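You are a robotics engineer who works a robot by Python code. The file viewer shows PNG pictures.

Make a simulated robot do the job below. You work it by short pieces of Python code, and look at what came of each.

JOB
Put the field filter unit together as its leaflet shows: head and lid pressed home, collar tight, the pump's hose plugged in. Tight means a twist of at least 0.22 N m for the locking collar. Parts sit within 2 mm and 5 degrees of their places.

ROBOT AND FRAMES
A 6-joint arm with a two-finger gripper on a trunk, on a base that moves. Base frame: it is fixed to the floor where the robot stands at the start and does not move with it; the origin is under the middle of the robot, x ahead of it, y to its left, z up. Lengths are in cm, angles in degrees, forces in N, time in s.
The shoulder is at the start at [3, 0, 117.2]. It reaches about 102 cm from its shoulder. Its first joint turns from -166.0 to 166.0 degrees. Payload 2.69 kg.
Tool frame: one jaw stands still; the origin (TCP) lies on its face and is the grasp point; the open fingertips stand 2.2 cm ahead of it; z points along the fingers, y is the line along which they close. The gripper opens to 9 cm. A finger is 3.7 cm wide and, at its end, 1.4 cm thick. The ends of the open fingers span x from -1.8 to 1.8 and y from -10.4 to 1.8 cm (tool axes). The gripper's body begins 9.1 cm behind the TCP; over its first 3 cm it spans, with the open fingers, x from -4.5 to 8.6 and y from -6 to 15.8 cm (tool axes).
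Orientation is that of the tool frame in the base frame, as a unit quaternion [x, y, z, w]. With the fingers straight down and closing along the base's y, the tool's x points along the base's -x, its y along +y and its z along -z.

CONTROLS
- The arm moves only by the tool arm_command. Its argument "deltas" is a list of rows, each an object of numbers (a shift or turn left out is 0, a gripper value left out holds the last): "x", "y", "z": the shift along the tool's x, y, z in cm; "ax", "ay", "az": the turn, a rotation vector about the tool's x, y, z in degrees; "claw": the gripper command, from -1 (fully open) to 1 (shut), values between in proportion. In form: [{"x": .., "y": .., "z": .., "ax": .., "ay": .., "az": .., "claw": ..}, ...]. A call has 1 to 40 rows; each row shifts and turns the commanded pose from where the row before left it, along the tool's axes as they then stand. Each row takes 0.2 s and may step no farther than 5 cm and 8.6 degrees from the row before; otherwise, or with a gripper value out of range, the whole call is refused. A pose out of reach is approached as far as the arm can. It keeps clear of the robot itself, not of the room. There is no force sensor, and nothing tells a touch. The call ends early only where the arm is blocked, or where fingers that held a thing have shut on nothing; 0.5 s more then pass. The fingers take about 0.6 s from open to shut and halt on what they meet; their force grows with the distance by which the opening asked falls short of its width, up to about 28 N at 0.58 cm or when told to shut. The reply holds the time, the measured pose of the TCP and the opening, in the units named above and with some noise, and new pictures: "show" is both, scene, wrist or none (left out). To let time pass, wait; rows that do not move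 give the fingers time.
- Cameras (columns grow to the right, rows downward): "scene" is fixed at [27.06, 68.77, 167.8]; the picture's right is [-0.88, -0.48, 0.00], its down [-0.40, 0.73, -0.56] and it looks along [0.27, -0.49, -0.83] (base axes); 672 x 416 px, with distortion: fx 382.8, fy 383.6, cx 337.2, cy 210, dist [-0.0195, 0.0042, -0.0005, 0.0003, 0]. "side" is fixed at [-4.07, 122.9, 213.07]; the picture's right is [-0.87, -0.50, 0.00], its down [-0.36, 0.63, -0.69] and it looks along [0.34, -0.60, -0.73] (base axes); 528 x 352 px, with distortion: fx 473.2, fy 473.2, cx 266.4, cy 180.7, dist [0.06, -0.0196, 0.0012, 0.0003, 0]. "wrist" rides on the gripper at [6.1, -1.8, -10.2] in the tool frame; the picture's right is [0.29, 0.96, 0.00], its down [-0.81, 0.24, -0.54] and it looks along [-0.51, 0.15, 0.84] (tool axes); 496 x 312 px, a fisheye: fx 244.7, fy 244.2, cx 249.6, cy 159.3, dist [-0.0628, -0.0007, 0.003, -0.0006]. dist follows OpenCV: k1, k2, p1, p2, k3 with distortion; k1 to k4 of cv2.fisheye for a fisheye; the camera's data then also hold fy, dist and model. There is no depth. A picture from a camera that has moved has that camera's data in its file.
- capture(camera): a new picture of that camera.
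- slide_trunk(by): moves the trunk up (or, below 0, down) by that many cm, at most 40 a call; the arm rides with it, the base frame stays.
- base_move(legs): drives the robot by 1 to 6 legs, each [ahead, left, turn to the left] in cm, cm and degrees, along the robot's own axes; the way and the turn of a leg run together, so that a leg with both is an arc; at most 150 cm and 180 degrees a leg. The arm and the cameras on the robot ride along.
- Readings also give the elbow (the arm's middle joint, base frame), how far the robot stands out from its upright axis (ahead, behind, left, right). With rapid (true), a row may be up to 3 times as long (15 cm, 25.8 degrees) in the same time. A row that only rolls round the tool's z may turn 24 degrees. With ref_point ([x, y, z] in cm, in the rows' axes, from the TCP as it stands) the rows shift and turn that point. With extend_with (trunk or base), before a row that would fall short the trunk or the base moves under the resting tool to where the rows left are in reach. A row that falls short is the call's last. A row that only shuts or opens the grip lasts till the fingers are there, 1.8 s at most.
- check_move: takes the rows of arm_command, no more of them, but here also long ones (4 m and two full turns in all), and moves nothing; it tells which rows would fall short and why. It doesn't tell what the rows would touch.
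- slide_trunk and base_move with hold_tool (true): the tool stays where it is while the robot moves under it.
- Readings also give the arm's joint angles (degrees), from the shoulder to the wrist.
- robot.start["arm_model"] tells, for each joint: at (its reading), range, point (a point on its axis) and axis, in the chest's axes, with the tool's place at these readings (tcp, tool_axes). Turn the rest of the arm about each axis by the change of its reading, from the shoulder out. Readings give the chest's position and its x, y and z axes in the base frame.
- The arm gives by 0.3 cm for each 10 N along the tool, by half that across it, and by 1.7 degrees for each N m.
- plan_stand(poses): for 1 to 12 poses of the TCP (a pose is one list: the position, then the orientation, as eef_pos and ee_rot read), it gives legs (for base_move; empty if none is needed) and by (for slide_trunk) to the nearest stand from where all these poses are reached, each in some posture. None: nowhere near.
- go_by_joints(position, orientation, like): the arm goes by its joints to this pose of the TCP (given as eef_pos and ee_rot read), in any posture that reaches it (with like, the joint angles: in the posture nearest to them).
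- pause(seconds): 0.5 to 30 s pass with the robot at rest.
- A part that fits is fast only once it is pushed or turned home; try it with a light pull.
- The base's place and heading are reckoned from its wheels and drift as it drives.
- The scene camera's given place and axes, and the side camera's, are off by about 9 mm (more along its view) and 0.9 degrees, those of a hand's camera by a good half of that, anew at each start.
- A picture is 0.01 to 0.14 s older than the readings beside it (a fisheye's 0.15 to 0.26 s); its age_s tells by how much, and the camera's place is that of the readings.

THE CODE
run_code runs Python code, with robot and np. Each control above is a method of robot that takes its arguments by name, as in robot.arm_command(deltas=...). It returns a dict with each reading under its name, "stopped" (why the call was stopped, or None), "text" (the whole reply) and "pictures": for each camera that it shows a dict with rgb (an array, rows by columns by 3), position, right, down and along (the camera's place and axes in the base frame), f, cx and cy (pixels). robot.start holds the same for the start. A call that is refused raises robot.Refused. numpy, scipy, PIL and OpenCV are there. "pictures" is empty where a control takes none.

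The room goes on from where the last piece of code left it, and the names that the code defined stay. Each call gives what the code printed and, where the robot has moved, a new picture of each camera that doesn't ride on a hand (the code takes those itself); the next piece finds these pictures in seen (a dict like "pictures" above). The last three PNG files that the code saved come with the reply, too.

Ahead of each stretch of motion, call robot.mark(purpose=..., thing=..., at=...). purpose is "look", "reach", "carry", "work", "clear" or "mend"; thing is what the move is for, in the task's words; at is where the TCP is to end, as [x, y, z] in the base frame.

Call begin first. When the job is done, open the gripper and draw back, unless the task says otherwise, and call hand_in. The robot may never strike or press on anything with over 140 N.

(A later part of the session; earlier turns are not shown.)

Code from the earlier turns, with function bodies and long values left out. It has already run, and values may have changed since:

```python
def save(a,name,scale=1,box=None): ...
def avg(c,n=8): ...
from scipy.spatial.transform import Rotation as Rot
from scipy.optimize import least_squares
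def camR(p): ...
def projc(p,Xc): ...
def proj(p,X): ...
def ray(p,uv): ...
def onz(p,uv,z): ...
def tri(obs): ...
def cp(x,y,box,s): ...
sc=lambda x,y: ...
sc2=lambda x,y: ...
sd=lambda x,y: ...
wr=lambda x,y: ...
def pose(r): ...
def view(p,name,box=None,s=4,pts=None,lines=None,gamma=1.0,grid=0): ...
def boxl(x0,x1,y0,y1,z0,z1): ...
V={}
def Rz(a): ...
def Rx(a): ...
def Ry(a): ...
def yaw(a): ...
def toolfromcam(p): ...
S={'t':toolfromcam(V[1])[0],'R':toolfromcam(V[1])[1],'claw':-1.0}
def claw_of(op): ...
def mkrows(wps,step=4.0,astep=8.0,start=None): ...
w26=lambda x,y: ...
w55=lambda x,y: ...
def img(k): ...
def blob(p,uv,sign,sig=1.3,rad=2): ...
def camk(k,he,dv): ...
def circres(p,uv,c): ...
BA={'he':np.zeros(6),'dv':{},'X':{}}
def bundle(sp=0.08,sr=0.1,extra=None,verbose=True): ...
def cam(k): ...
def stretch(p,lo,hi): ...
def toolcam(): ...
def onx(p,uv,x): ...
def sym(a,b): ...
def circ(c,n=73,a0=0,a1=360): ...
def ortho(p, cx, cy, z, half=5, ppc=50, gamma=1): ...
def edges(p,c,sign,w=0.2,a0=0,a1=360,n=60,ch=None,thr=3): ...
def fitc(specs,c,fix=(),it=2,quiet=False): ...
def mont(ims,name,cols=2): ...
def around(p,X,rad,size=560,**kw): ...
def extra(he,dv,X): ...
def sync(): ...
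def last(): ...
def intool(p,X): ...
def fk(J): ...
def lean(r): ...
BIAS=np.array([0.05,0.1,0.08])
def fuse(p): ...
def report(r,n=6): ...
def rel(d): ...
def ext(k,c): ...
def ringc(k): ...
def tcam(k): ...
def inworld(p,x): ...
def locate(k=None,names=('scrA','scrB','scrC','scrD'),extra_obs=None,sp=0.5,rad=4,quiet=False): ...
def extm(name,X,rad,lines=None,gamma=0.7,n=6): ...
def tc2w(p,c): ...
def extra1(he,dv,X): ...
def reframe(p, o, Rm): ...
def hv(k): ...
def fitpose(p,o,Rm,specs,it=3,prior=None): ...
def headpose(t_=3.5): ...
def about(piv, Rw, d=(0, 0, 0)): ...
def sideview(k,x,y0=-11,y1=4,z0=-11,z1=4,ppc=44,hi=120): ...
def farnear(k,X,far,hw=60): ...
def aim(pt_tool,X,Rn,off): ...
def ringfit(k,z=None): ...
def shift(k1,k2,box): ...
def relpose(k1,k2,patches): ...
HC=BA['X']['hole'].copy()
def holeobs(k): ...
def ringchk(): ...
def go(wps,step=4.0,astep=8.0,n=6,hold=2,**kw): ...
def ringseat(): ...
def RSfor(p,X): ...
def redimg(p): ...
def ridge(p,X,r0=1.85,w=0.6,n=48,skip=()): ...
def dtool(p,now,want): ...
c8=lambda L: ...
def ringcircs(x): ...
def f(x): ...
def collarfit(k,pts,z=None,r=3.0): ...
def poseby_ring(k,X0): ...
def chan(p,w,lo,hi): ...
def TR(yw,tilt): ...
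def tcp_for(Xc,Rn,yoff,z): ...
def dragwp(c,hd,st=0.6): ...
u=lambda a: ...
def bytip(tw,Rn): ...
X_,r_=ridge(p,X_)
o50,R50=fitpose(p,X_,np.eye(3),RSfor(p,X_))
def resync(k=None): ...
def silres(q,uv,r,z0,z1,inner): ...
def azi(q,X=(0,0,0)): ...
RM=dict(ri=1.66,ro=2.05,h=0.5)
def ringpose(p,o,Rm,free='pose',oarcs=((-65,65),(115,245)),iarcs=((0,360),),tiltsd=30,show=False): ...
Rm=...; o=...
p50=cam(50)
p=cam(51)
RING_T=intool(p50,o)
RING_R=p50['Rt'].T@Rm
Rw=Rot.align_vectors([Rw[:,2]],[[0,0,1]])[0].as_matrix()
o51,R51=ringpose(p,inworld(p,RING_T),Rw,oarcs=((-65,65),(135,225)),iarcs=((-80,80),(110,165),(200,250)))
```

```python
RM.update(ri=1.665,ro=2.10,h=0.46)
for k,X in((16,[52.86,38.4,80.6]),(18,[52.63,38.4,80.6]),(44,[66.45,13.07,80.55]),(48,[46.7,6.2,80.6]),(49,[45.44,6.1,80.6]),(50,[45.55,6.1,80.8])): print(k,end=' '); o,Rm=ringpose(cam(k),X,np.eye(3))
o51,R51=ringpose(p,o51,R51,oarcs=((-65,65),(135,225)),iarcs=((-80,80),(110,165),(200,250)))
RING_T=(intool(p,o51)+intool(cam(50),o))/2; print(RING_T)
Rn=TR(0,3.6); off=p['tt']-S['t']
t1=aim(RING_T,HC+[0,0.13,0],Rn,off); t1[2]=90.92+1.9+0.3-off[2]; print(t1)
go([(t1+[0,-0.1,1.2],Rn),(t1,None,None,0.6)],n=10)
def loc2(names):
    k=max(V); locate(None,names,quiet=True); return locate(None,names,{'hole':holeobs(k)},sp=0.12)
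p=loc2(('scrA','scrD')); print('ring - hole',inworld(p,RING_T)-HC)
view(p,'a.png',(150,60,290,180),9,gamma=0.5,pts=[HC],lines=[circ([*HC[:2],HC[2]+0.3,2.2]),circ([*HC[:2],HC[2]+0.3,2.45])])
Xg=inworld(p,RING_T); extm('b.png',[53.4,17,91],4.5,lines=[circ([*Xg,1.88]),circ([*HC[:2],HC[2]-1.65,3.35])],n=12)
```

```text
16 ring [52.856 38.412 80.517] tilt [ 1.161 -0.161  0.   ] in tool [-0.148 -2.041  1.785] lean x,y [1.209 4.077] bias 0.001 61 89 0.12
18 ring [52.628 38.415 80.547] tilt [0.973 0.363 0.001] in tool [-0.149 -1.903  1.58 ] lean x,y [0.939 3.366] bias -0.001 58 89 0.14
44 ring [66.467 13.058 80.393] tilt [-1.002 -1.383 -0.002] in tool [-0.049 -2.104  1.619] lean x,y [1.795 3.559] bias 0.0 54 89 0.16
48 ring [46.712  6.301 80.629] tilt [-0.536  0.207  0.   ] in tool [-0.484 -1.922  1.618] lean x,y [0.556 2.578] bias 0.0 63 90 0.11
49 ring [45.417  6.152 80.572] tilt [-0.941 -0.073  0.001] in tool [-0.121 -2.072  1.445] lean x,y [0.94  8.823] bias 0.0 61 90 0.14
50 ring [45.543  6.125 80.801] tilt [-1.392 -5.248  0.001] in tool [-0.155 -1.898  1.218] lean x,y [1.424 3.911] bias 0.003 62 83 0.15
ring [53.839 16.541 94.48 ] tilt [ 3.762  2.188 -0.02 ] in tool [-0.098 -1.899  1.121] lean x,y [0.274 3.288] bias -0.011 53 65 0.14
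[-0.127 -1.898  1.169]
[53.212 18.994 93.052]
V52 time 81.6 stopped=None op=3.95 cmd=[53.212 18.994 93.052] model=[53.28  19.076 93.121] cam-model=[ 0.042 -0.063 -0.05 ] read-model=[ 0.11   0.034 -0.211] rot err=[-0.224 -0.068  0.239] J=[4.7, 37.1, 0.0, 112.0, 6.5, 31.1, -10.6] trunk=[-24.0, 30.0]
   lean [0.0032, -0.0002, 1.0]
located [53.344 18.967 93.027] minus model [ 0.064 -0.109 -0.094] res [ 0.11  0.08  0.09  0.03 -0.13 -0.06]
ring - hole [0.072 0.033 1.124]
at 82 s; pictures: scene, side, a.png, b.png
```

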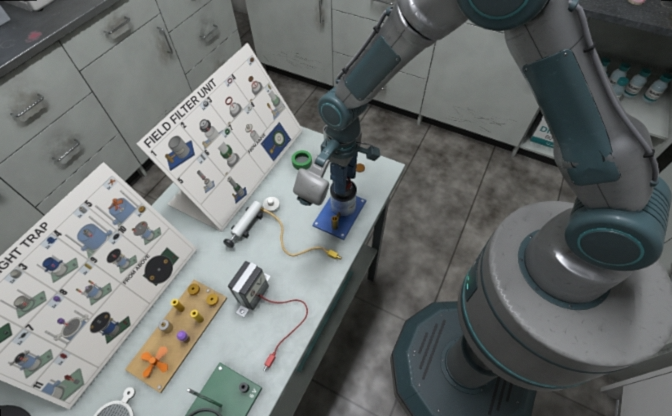

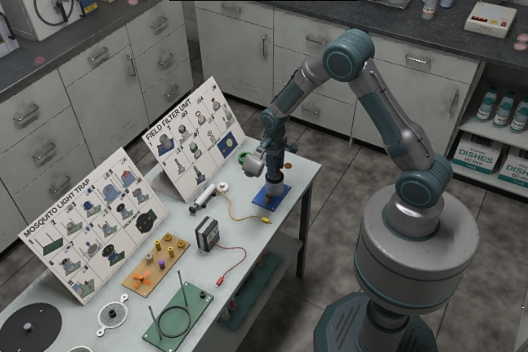

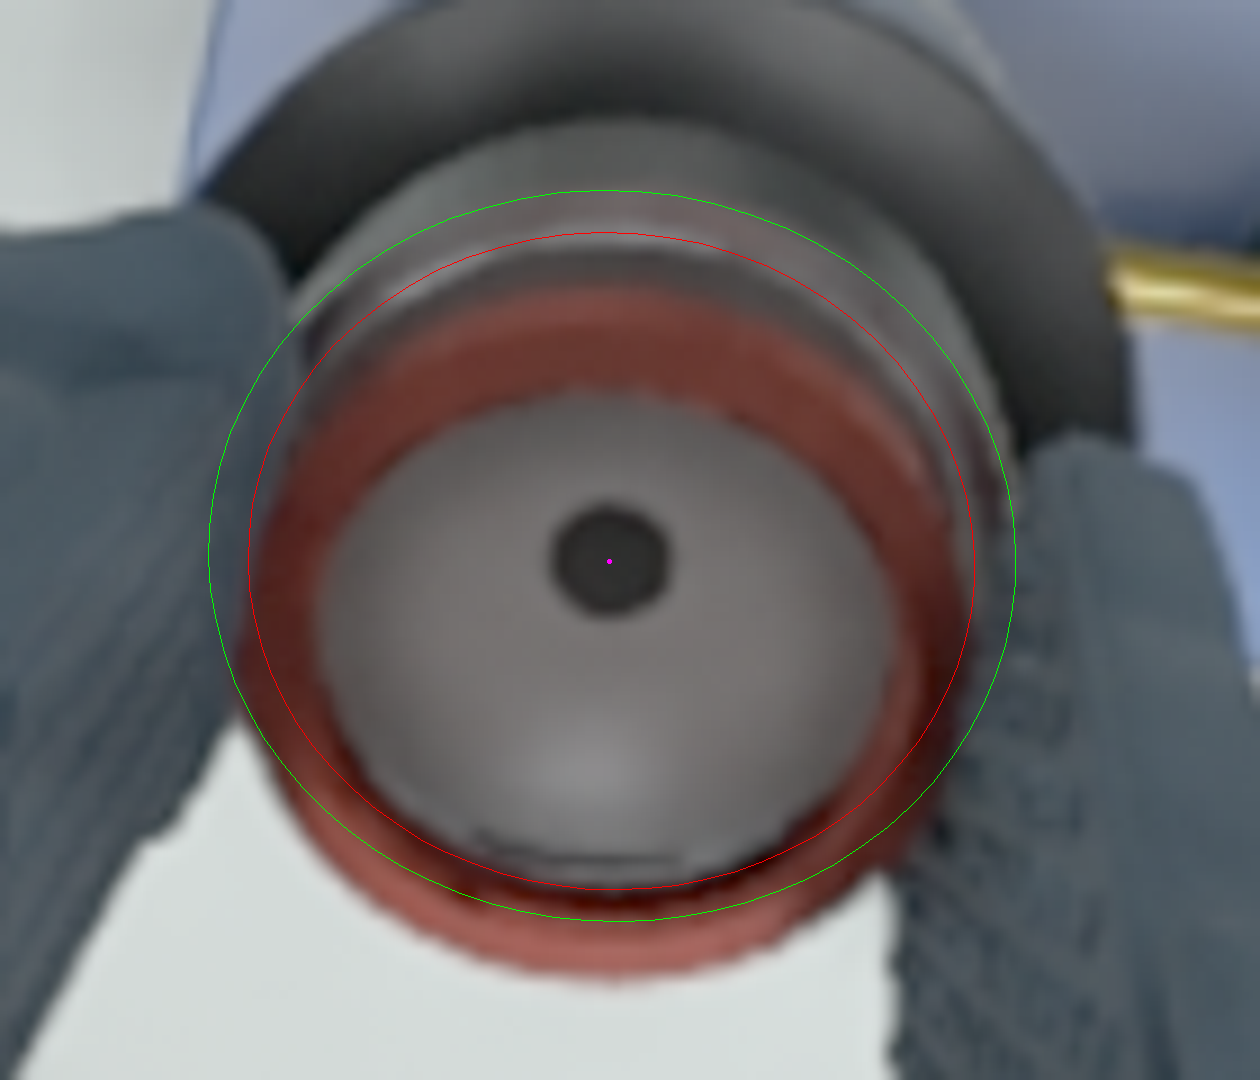

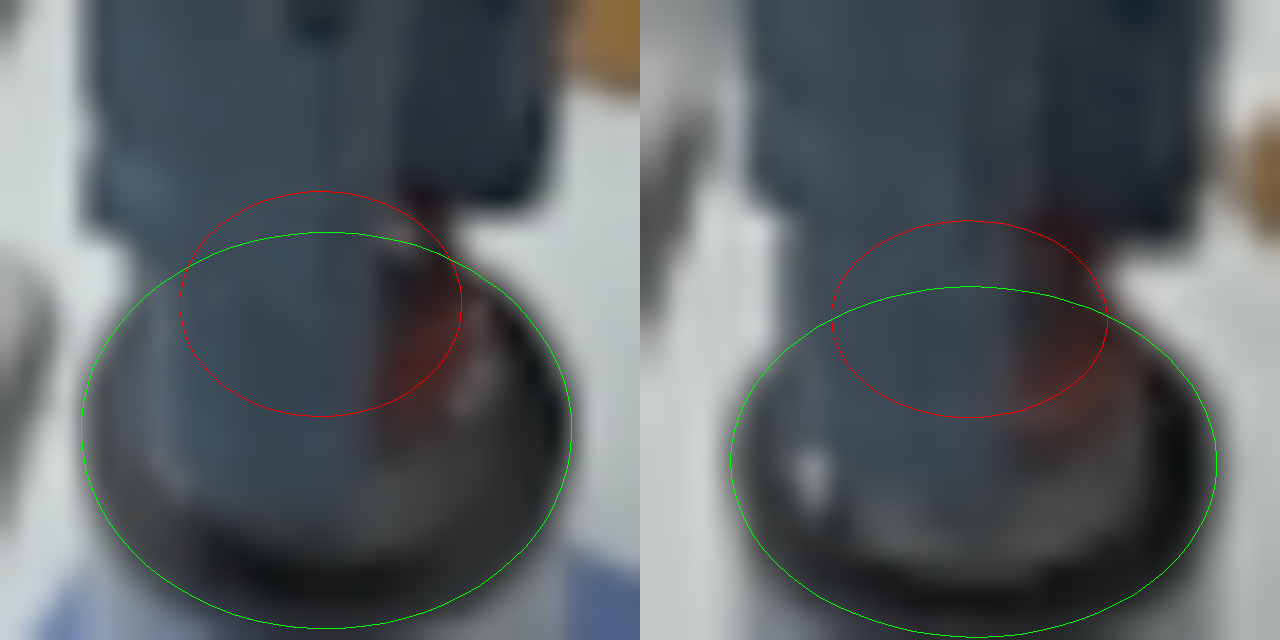

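```python
p=cam(52)
view(p,'w.png',s=2.6,gamma=0.7)
extm('e.png',np.array(HC),7)
print(BIAS,RING_T,RM)
```

```text
[0.05 0.1  0.08] [-0.127 -1.898  1.169] {'ri': 1.665, 'ro': 2.1, 'h': 0.46}
at 82 s; pictures: w.png, e.png
```

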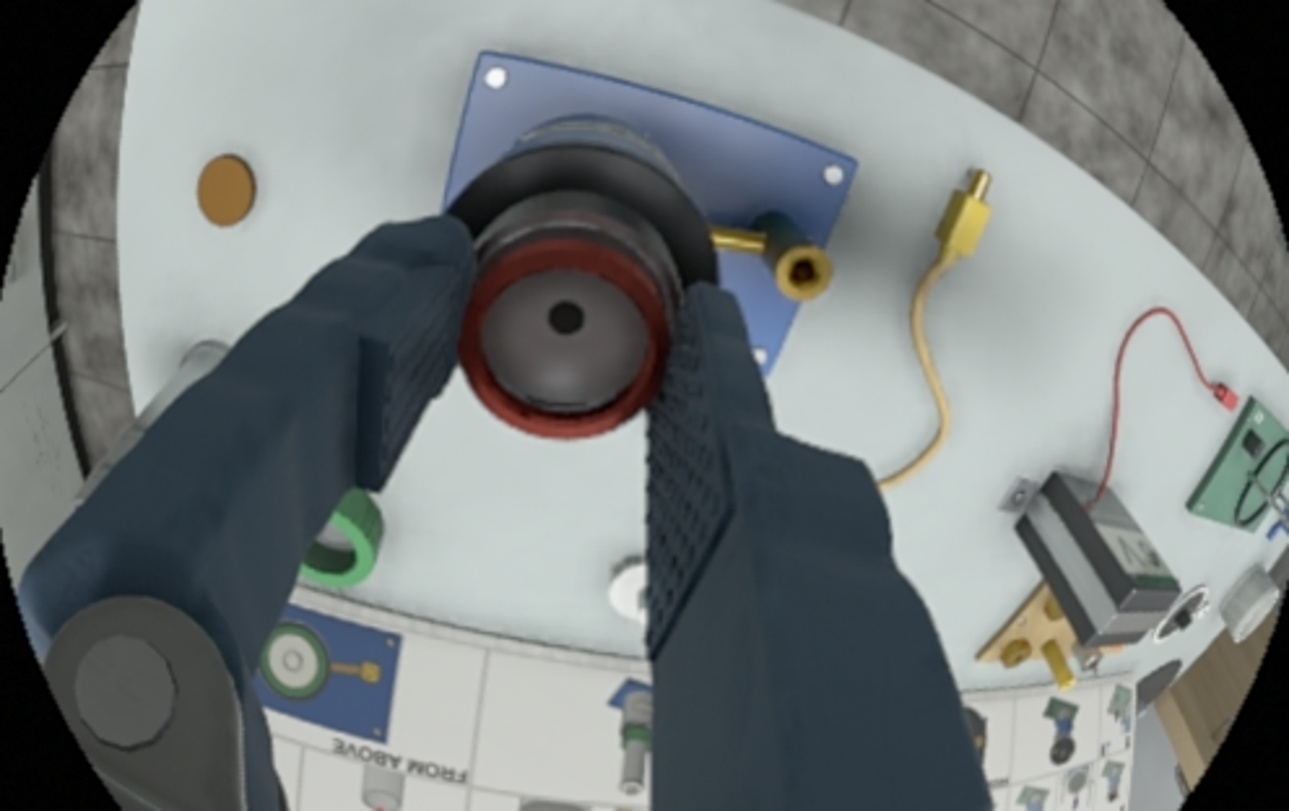

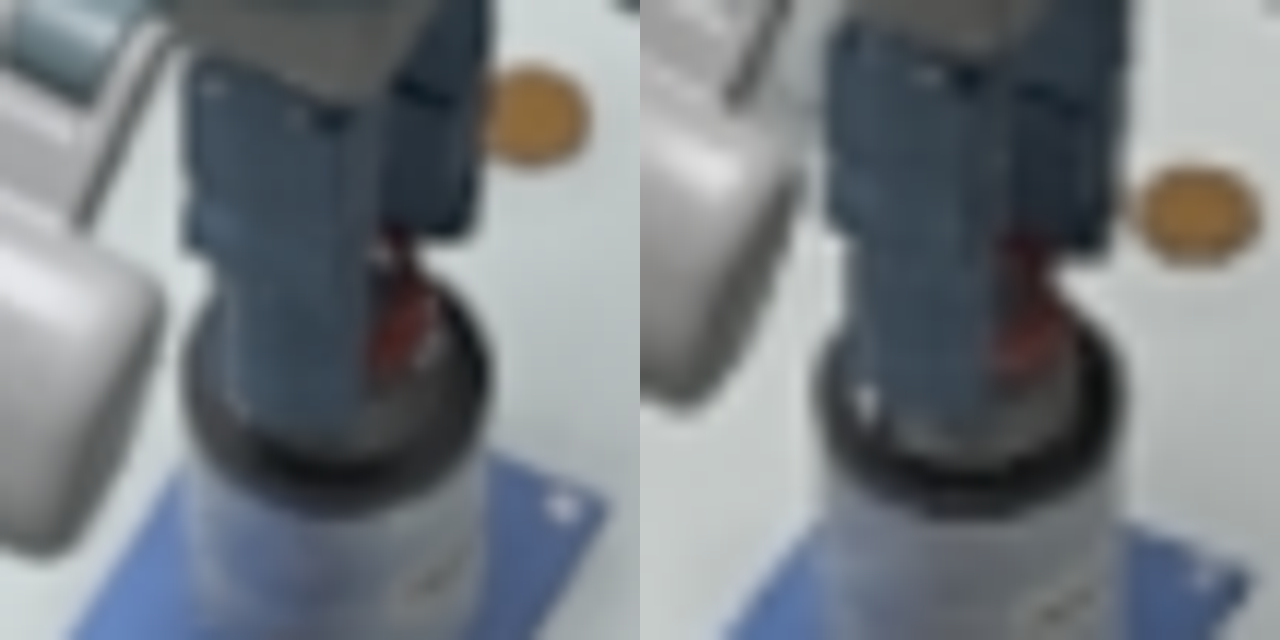

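```python
robot.mark(purpose='carry',thing='red sealing ring',at=[53.15,19.07,92.85])
go([(rel([-0.07,0.08,-0.2]),None,None,0.15)])
p=loc2(('scrA','scrD'))
o,Rm=ringpose(p,inworld(p,RING_T),np.eye(3))
print('ring-hole',inworld(p,RING_T)-np.array(HC),o-np.array(HC))
view(p,'w.png',box=(150,40,310,190),s=7,gamma=0.6,lines=[circ([HC[0],HC[1],90.92,2.43]),circ([HC[0],HC[1],90.92,2.17]),circ([*HC,0.385])])
```

```text
V53 time 82.5 stopped=None op=3.95 cmd=[53.142 19.074 92.852] model=[53.21  19.156 92.921] cam-model=[0.053 0.123 0.108] read-model=[-0.    -0.066 -0.121] rot err=[-0.319  0.011  0.36 ] J=[4.6, 37.2, 0.0, 112.3, 6.6, 30.7, -10.5] trunk=[-24.0, 30.0]
   lean [0.0032, -0.0002, 1.0]
located [53.245 19.042 92.914] minus model [ 0.034 -0.114 -0.007] res [ 0.14  0.07  0.12  0.05 -0.16 -0.07]
ring [53.348 17.222 91.68 ] tilt [-0.547 -0.027  0.001] in tool [-0.095 -1.895  1.116] lean x,y [0.007 4.189] bias 0.0 58 85 0.21
ring-hole [-0.028  0.108  1.012] [-0.06   0.108  1.065]
at 83 s; pictures: scene, side, w.png
```

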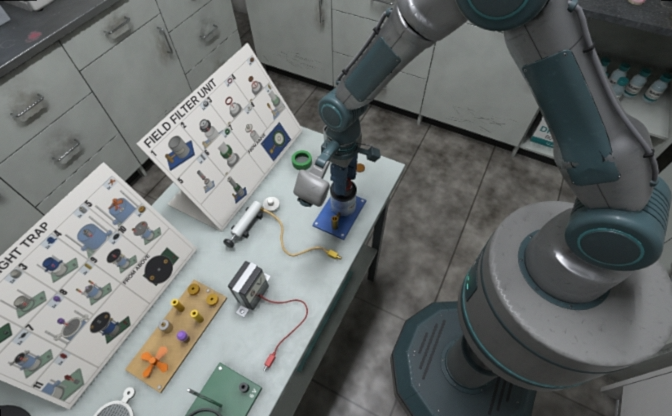

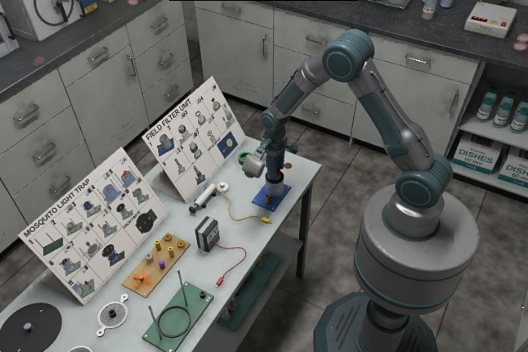

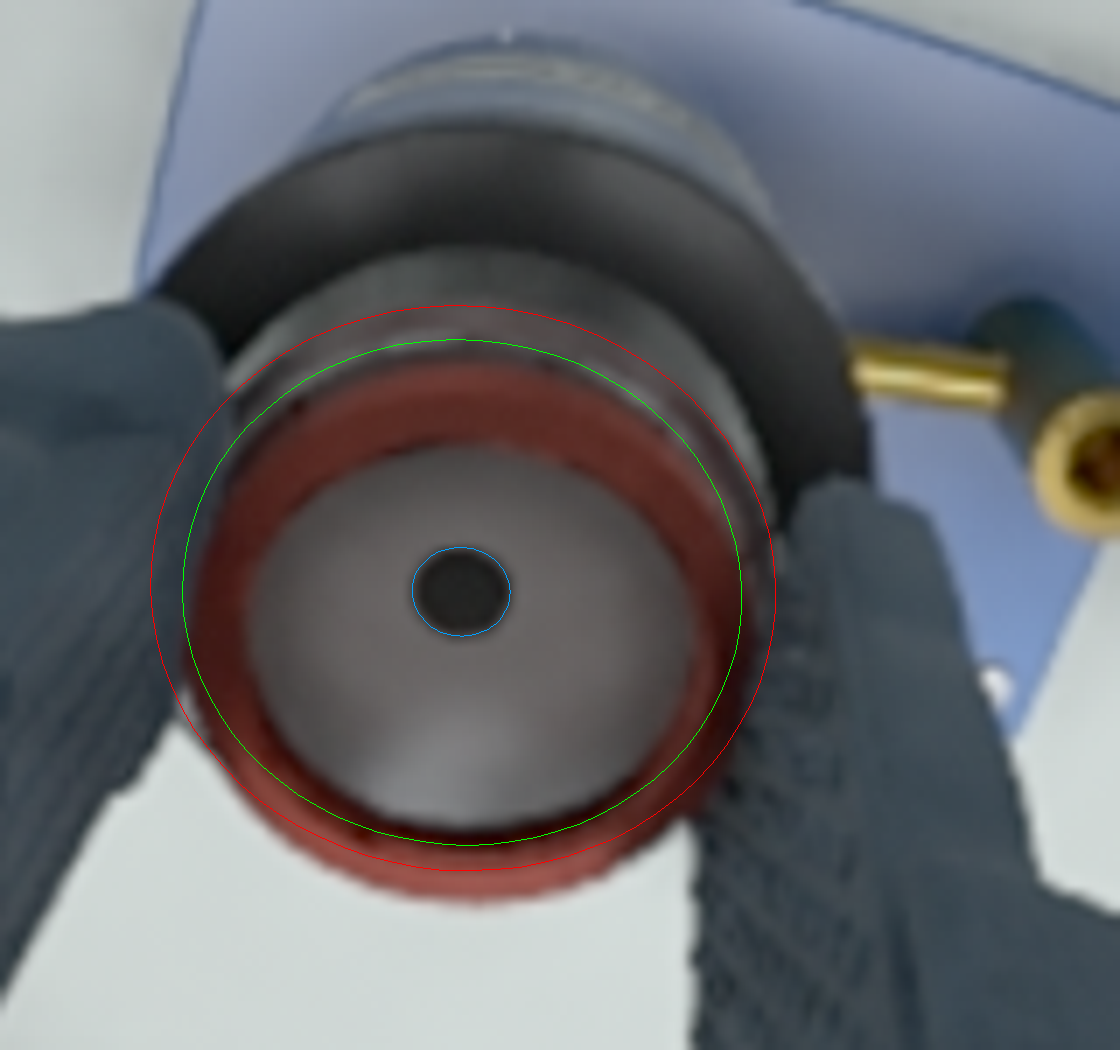

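```python
robot.mark(purpose='carry',thing='red sealing ring',at=list(S['t']))
t=S['t'].copy()
go([(t,None,4.03),(t,None,None),(t,None,None),(t,None,4.5),(t,None,None)],hold=3)
p=loc2(('scrA','scrD'))
o,Rm=ringpose(p,np.array(HC)+[0,0,0.3],np.eye(3))
print('ring-hole',o-np.array(HC))
view(p,'w.png',box=(150,40,310,190),s=7,gamma=0.6,lines=[circ([HC[0],HC[1],90.92,2.43]),circ([HC[0],HC[1],90.92,2.17]),circ([*HC,0.385])])
view(p,'w2.png',box=(150,40,310,190),s=7,gamma=0.6)
```

```text
V54 time 84.5 stopped=None op=4.48 cmd=[53.142 19.074 92.852] model=[53.201 19.156 92.926] cam-model=[ 0.052 -0.031 -0.042] read-model=[ 0.029 -0.076 -0.146] rot err=[ 0.036 -0.37   0.292] J=[4.8, 37.2, 0.0, 112.4, 7.2, 30.4, -11.3] trunk=[-24.0, 30.0]
   lean [0.0031, -0.0002, 1.0]
located [53.253 18.996 92.892] minus model [ 0.052 -0.16  -0.034] res [ 0.18  0.06  0.08 -0.03 -0.16 -0.01]
ring [53.374 17.135 90.902] tilt [ 0.06  -1.636 -0.003] in tool [-0.102 -1.994  1.859] lean x,y [1.301 3.889] bias 0.007 64 90 0.2
ring-hole [-0.034  0.021  0.287]
at 85 s; pictures: scene, side, w.png, w2.png
```

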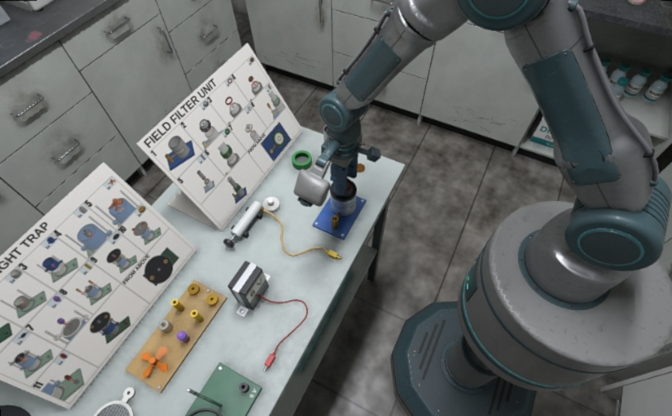

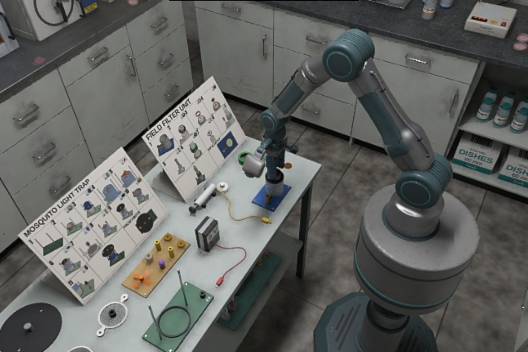

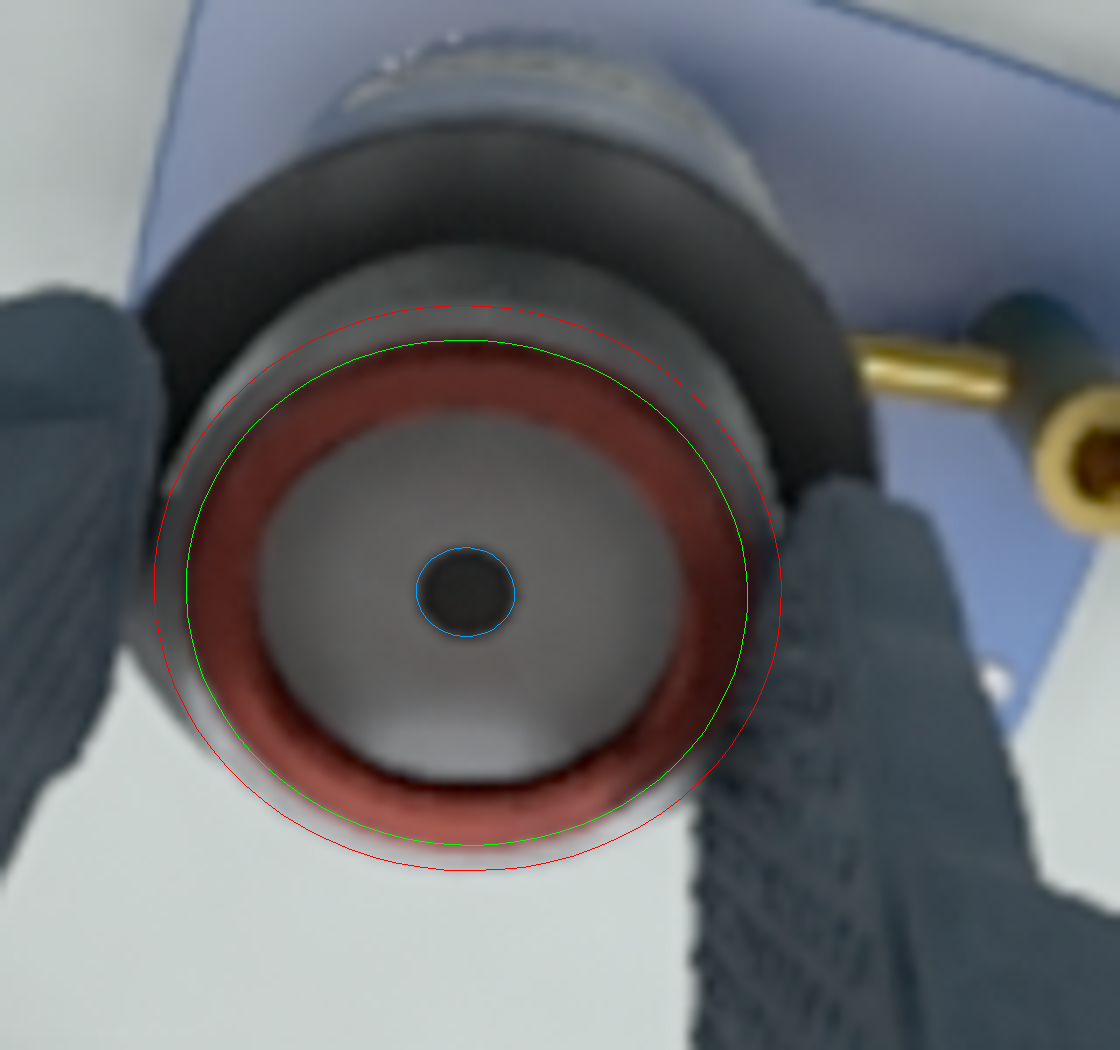

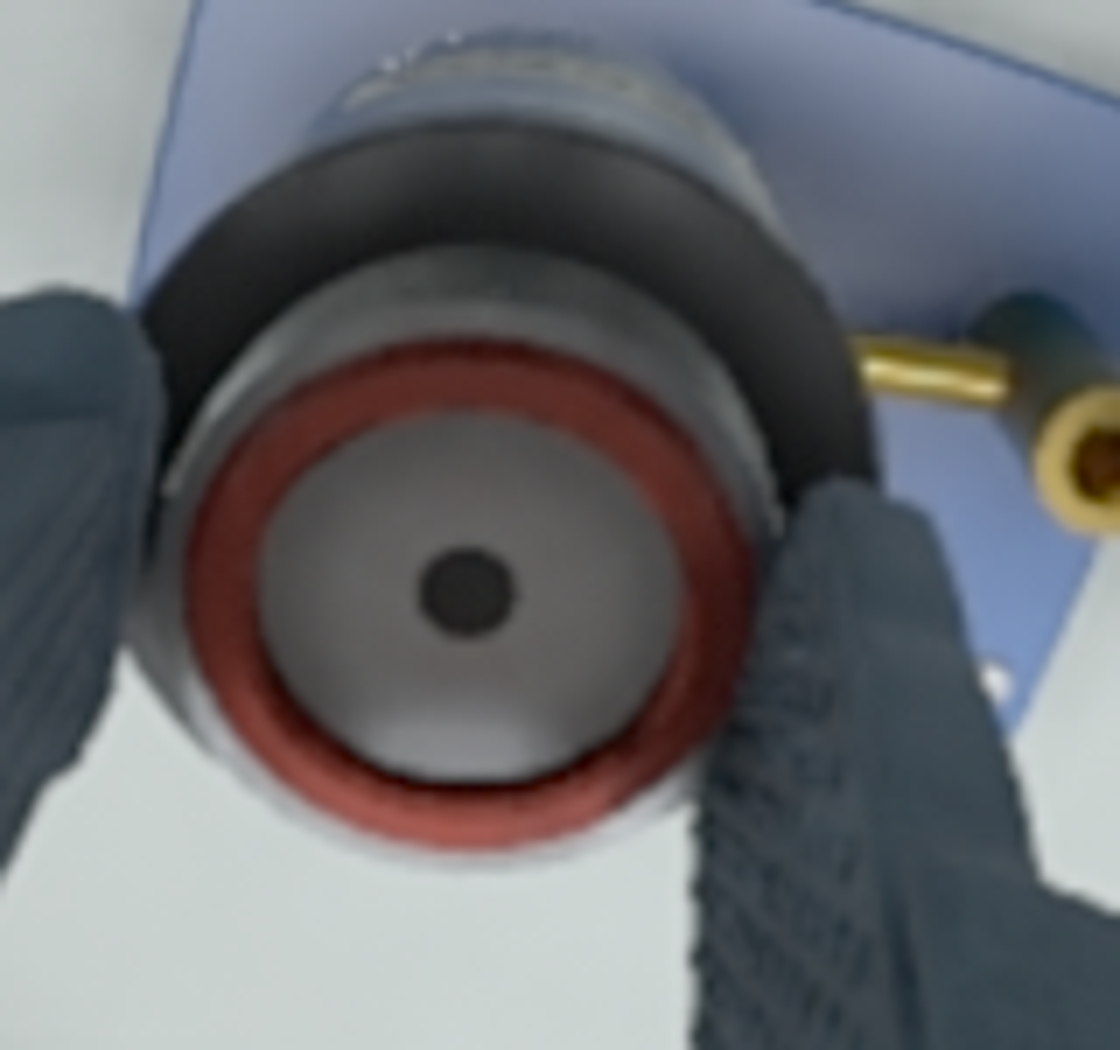

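```python
robot.mark(purpose='clear',thing='red sealing ring',at=[53.14,19.5,97])
go([(rel([0,0.05,0.03]),None,5.4),(rel([0,0.45,0.1]),None,None,0.25),(rel([0,0.5,1.0]),None,None,0.5),(rel([0,0.5,4.5]),None,None,2)])
p=loc2(('scrA','scrC','scrD'))
o,Rm=ringpose(p,np.array(HC)+[0,0,0.3],np.eye(3),oarcs=((0,360),))
print('ring-hole',o-np.array(HC))
view(p,'w.png',s=2.6,gamma=0.7)
for k in range(14,56):
    v=V[k]
    if 'tc' in v:
        Rc=v['Rc']; print(k,v['r']['time_s'],v['tc'].round(2),'yaw',np.degrees(np.arctan2(-Rc[0,1],Rc[1,1])).round(1),'tilt',np.degrees(np.arcsin(Rc[2,1])).round(1),'op',v['op'])
```

```text
V55 time 86.7 stopped=None op=5.38 cmd=[53.142 19.574 97.352] model=[53.211 19.655 97.421] cam-model=[ 0.037  0.085 -0.05 ] read-model=[ 0.059 -0.035 -0.241] rot err=[ 0.057 -0.233  0.308] J=[4.2, 32.4, 0.0, 112.1, 6.2, 35.6, -9.6] trunk=[-24.0, 30.0]
   lean [0.0032, -0.0002, 1.0]
located [53.274 19.464 97.3  ] minus model [ 0.063 -0.19  -0.121] res [-0.08 -0.15  1.82 -0.72 -0.91  0.94 -0.54 -0.03]
ring [53.316 17.147 91.104] tilt [ 0.302  1.241 -0.001] in tool [ 0.017 -2.778  6.004] lean x,y [-1.371  3.993] bias 0.026 90 81 0.25
ring-hole [-0.092  0.032  0.489]
14 21.1 [50.8 18.5 95.5] yaw 90.0 tilt -0.0 op 5.76
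15 23.2 [50.6 38.3 85. ] yaw 90.0 tilt -0.0 op 4.56
16 24.9 [50.87 38.1  82.38] yaw 90.0 tilt 4.0 op 4.56
17 25.4 [50.77 38.1  82.08] yaw 90.0 tilt 4.0 op 4.56
18 26.2 [50.77 38.1  82.08] yaw 90.0 tilt 4.0 op 3.92
19 27.1 [50.77 37.6  85.58] yaw 90.0 tilt 4.0 op 3.92
20 29.8 [51.63 16.93 93.72] yaw 90.0 tilt 4.0 op 3.92
21 30.5 [51.73 17.05 92.8 ] yaw 90.0 tilt 4.0 op 3.92
22 30.9 [51.73 16.88 92.72] yaw 90.0 tilt 4.0 op 3.92
23 31.3 [51.71 16.73 92.72] yaw 90.0 tilt 4.0 op 3.92
24 31.6 [51.71 16.73 92.72] yaw 90.0 tilt 4.0 op 3.92
25 32.4 [51.71 16.73 92.72] yaw 90.0 tilt 4.0 op 4.53
26 35.0 [52.51 14.93 95.32] yaw 90.0 tilt 4.0 op 4.53
27 38.2 [65.8  14.88 83.79] yaw 8.0 tilt 4.0 op 4.53
28 39.2 [66.21 14.62 82.2 ] yaw 8.0 tilt 4.0 op 4.53
29 40.0 [66.21 14.62 82.2 ] yaw 8.0 tilt 4.0 op 3.68
30 41.2 [66.21 14.62 86.2 ] yaw 8.0 tilt 4.0 op 3.79
31 42.9 [66.2 14.7 81.9] yaw 8.0 tilt 6.0 op 4.57
32 43.9 [66.2 14.7 85.3] yaw 8.0 tilt 6.0 op 4.63
33 45.4 [66.54 14.8  82.82] yaw -10.0 tilt 6.0 op 4.63
34 46.5 [66.59 14.85 81.92] yaw -10.0 tilt 6.0 op 4.63
35 47.5 [66.59 14.85 81.97] yaw -10.0 tilt 6.0 op 3.82
36 48.6 [66.6  14.8  82.05] yaw -10.0 tilt 4.0 op 4.25
37 50.1 [66.67 15.25 83.15] yaw -10.0 tilt 4.0 op 4.19
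38 51.4 [66.67 15.19 82.  ] yaw -10.0 tilt 3.4 op 4.53
39 52.4 [66.67 15.19 82.  ] yaw -10.0 tilt 3.4 op 3.78
40 54.3 [66.67 15.19 82.  ] yaw -10.0 tilt 4.1 op 4.35
41 55.3 [66.67 15.19 82.  ] yaw -10.0 tilt 4.1 op 4.04
42 58.2 [66.59 14.74 82.  ] yaw -10.0 tilt 4.1 op 4.42
43 59.2 [66.59 14.74 82.  ] yaw -10.0 tilt 4.1 op 3.78
44 61.9 [67.86 14.32 82.08] yaw -50.0 tilt 3.7 op 4.58
45 62.7 [67.86 14.32 82.08] yaw -50.0 tilt 3.7 op 3.73
46 66.8 [61.98  9.38 82.33] yaw -50.0 tilt 2.0 op 4.72
47 70.4 [55.43  7.01 82.25] yaw -90.0 tilt 2.0 op 4.72
48 73.0 [48.53  6.71 82.25] yaw -90.0 tilt 2.0 op 4.66
49 75.2 [47.16  6.21 82.24] yaw -90.0 tilt 11.6 op 4.69
50 76.3 [47.16  6.21 82.24] yaw -90.0 tilt 11.6 op 3.95
51 80.1 [53.2 18.  96. ] yaw -0.0 tilt 7.0 op 3.95
52 81.6 [53.21 18.99 93.05] yaw -0.0 tilt 3.6 op 3.95
53 82.5 [53.14 19.07 92.85] yaw -0.0 tilt 3.6 op 3.95
54 84.5 [53.14 19.07 92.85] yaw -0.0 tilt 3.6 op 4.48
55 86.7 [53.14 19.57 97.35] yaw -0.0 tilt 3.6 op 5.38
at 87 s; pictures: scene, side, w.png
```

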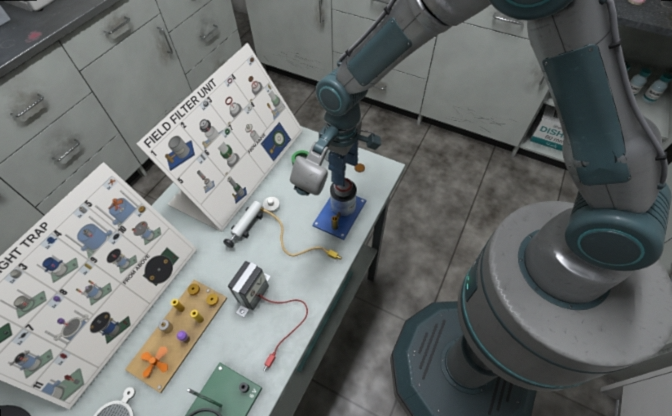

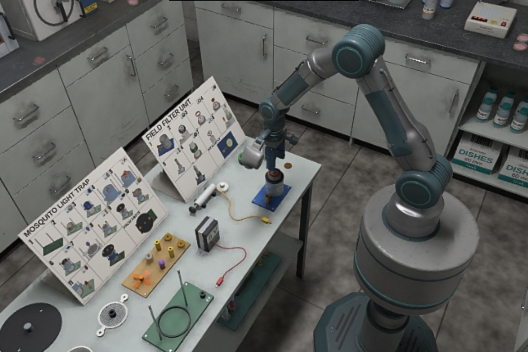

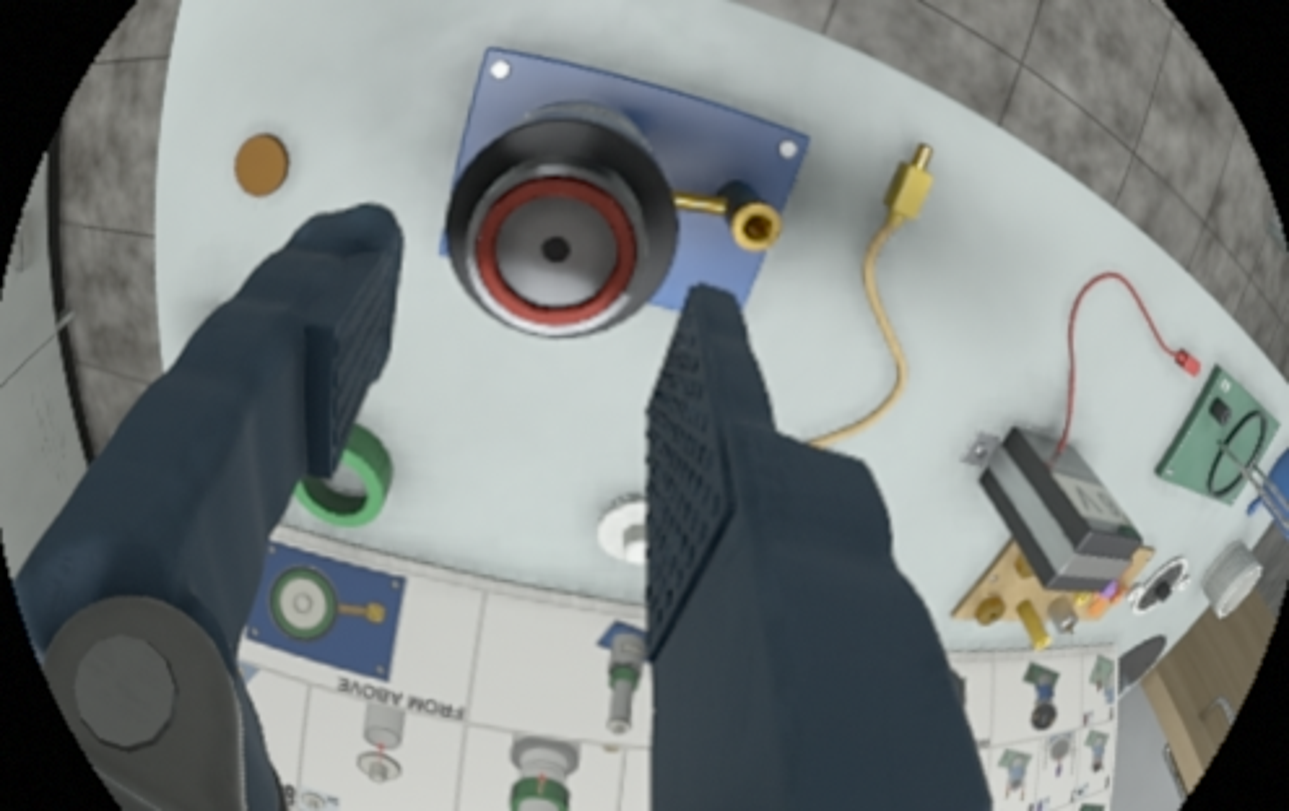

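```python
p=loc2(('scrA','scrD'))
o,Rm=ringpose(p,np.array(HC)+[0,0,0.3],np.eye(3),oarcs=((0,360),))
print('ring-hole',o-np.array(HC))
for k in (53,54,55):
    q=cam(k); c=fitc([(q,dict(sign=1,w=0.5,n=40))],[55.48,2.2,80.5,1.6],fix=(2,))
mont([view(cam(k),None,box=(150,40,310,190),s=4,gamma=0.6) for k in (18,49,50,51)],'m.png')
view(p,'w.png',box=(40,10,150,110),s=9,gamma=1,lines=[circ([55.48,2.2,80.7,1.58]),np.c_[np.linspace(45,65,20),np.full(20,-5.25),np.full(20,80.3)]])
for k in (49,50): print(k,cam(k)['tt'],np.degrees(np.arcsin(cam(k)['Rt'][2,1])))
```

```text
located [53.304 19.488 97.268] minus model [ 0.093 -0.167 -0.152] res [ 0.2   0.12  0.05 -0.03 -0.18 -0.05]
ring [53.323 17.125 91.102] tilt [-0.202  1.26  -0.001] in tool [ 0.021 -2.778  5.99 ] lean x,y [-1.53   4.105] bias 0.026 90 81 0.25
ring-hole [-0.085  0.011  0.487]
[55.487  2.188 80.5    1.643] n [40] med res 0.22
[55.466  2.168 80.5    1.653] n [40] med res 0.19
[55.46   2.193 80.5    1.633] n [40] med res 0.17
49 [47.241  6.266 82.32 ] 8.901004522865442
50 [47.223  6.277 82.306] 9.162644557089335
at 87 s; pictures: m.png, w.png
```

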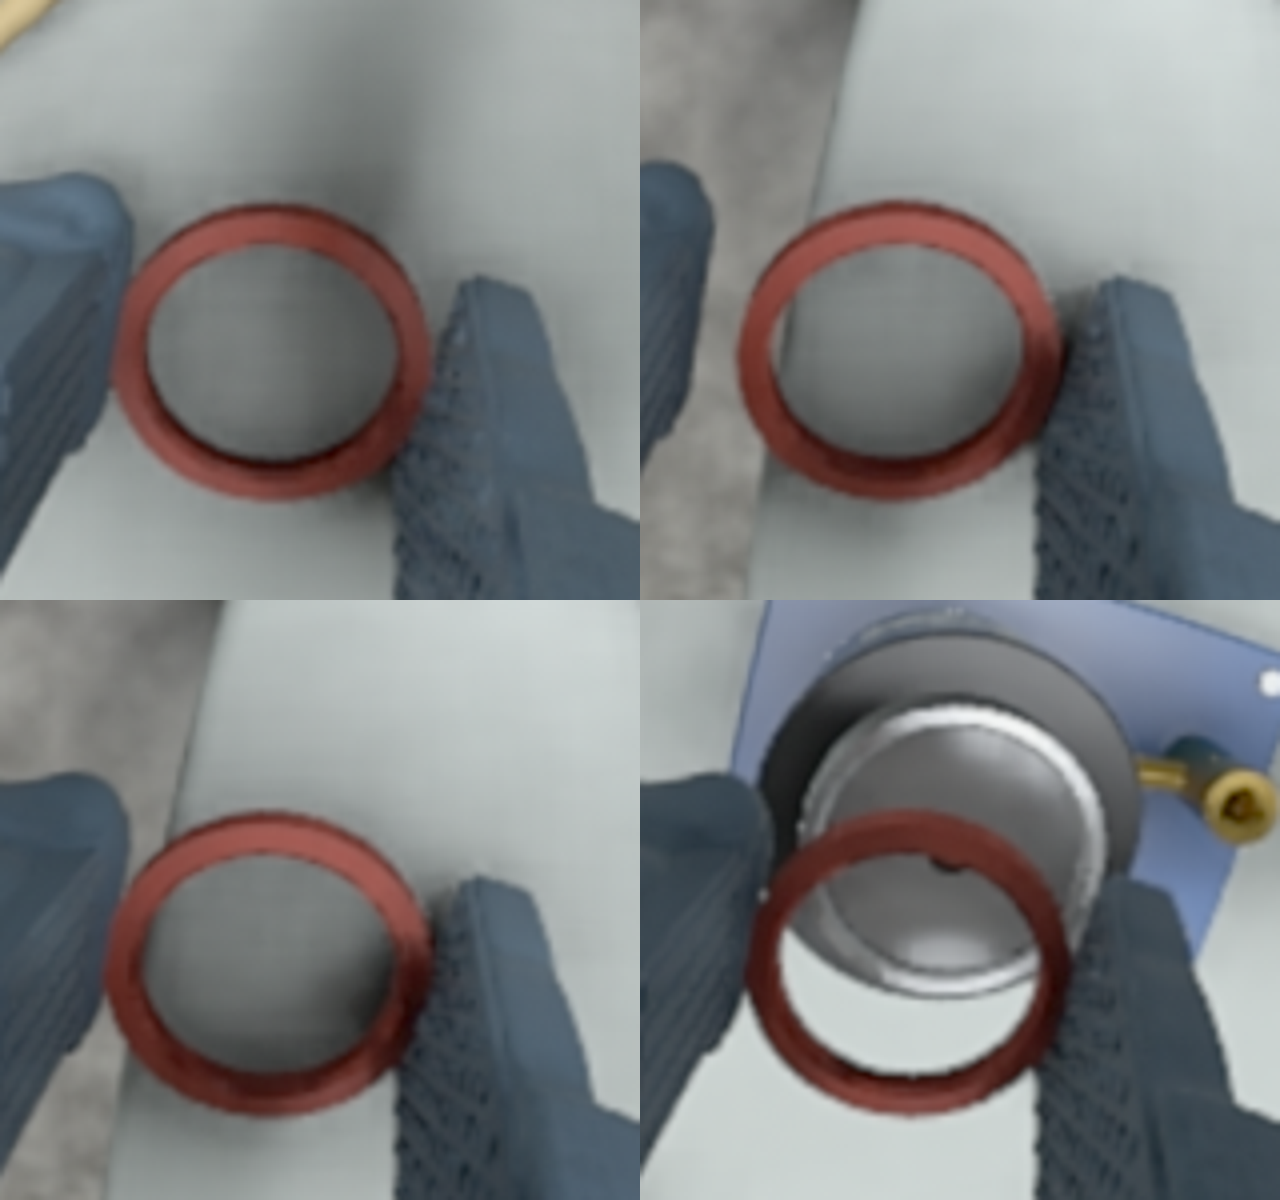

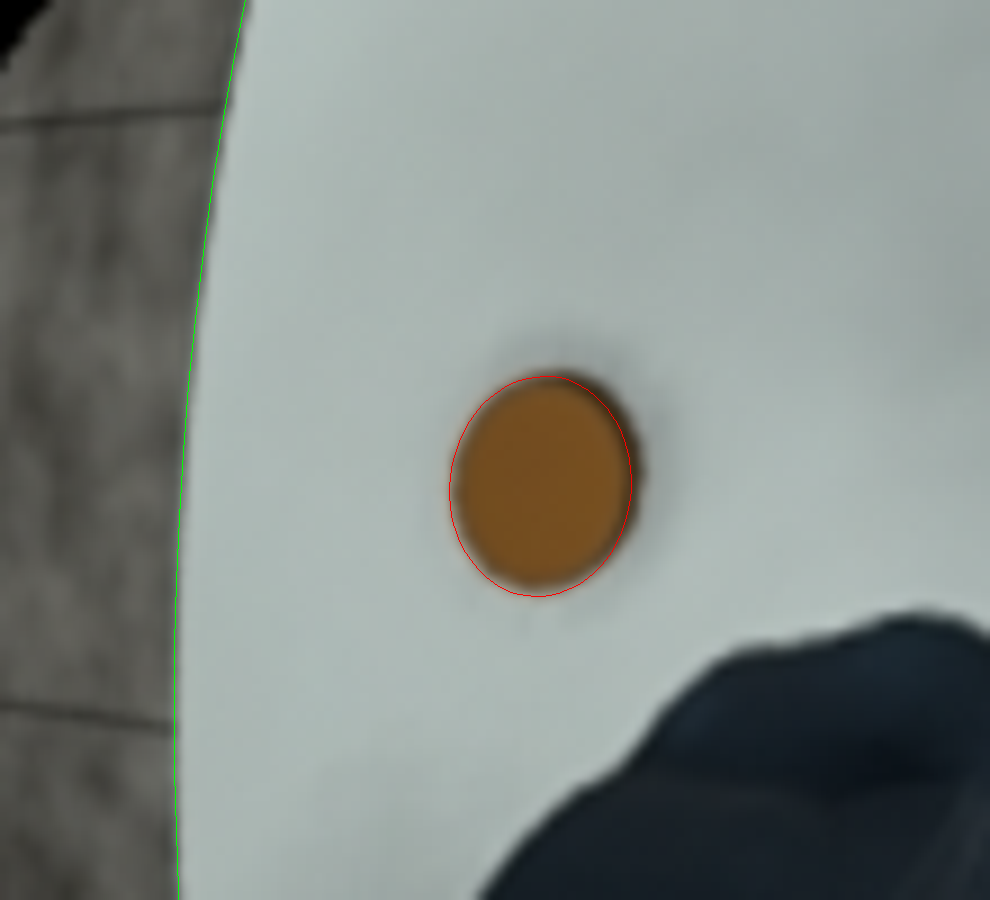

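```python
robot.mark(purpose='reach',thing='brown filter disc',at=[55.28,3.95,82.25])
R0=TR(0,3.6)
go([([54.3,11.0,96.5],R0,4.1),([55.1,5.5,92],R0),([55.28,4.1,87],R0),([55.28,3.95,83.4],R0,None,2)])
p=last()
c=fitc([(p,dict(sign=1,w=0.5,n=40))],[55.48,2.2,80.5,1.6],fix=(2,))
print(p['tt'],intool(p,c[:3]))
view(p,'w.png',s=2.6,gamma=0.7,lines=[circ([55.48,2.2,80.7,1.58]),np.c_[np.linspace(45,65,20),np.full(20,-5.25),np.full(20,80.3)]],pts=list(BA['X'].values()))
extm('e.png',np.array([54,12,88]),14)
```

```text
V56 time 89.1 stopped=None op=4.07 cmd=[55.28  3.95 83.4 ] model=[55.363  3.958 83.438] cam-model=[ 0.146 -0.15   0.166] read-model=[ 0.137 -0.048  0.032] rot err=[ 0.114 -0.242  0.293] J=[20.3, 52.5, 0.0, 99.6, 7.3, 29.0, -27.1] trunk=[-24.0, 30.0]
   lean [0.0034, -0.0011, 1.0]
[55.429  2.391 80.5    1.661] n [26] med res 0.04
[55.393  3.928 83.471] [-0.016 -1.727  2.865]
at 89 s; pictures: scene, side, w.png, e.png
```

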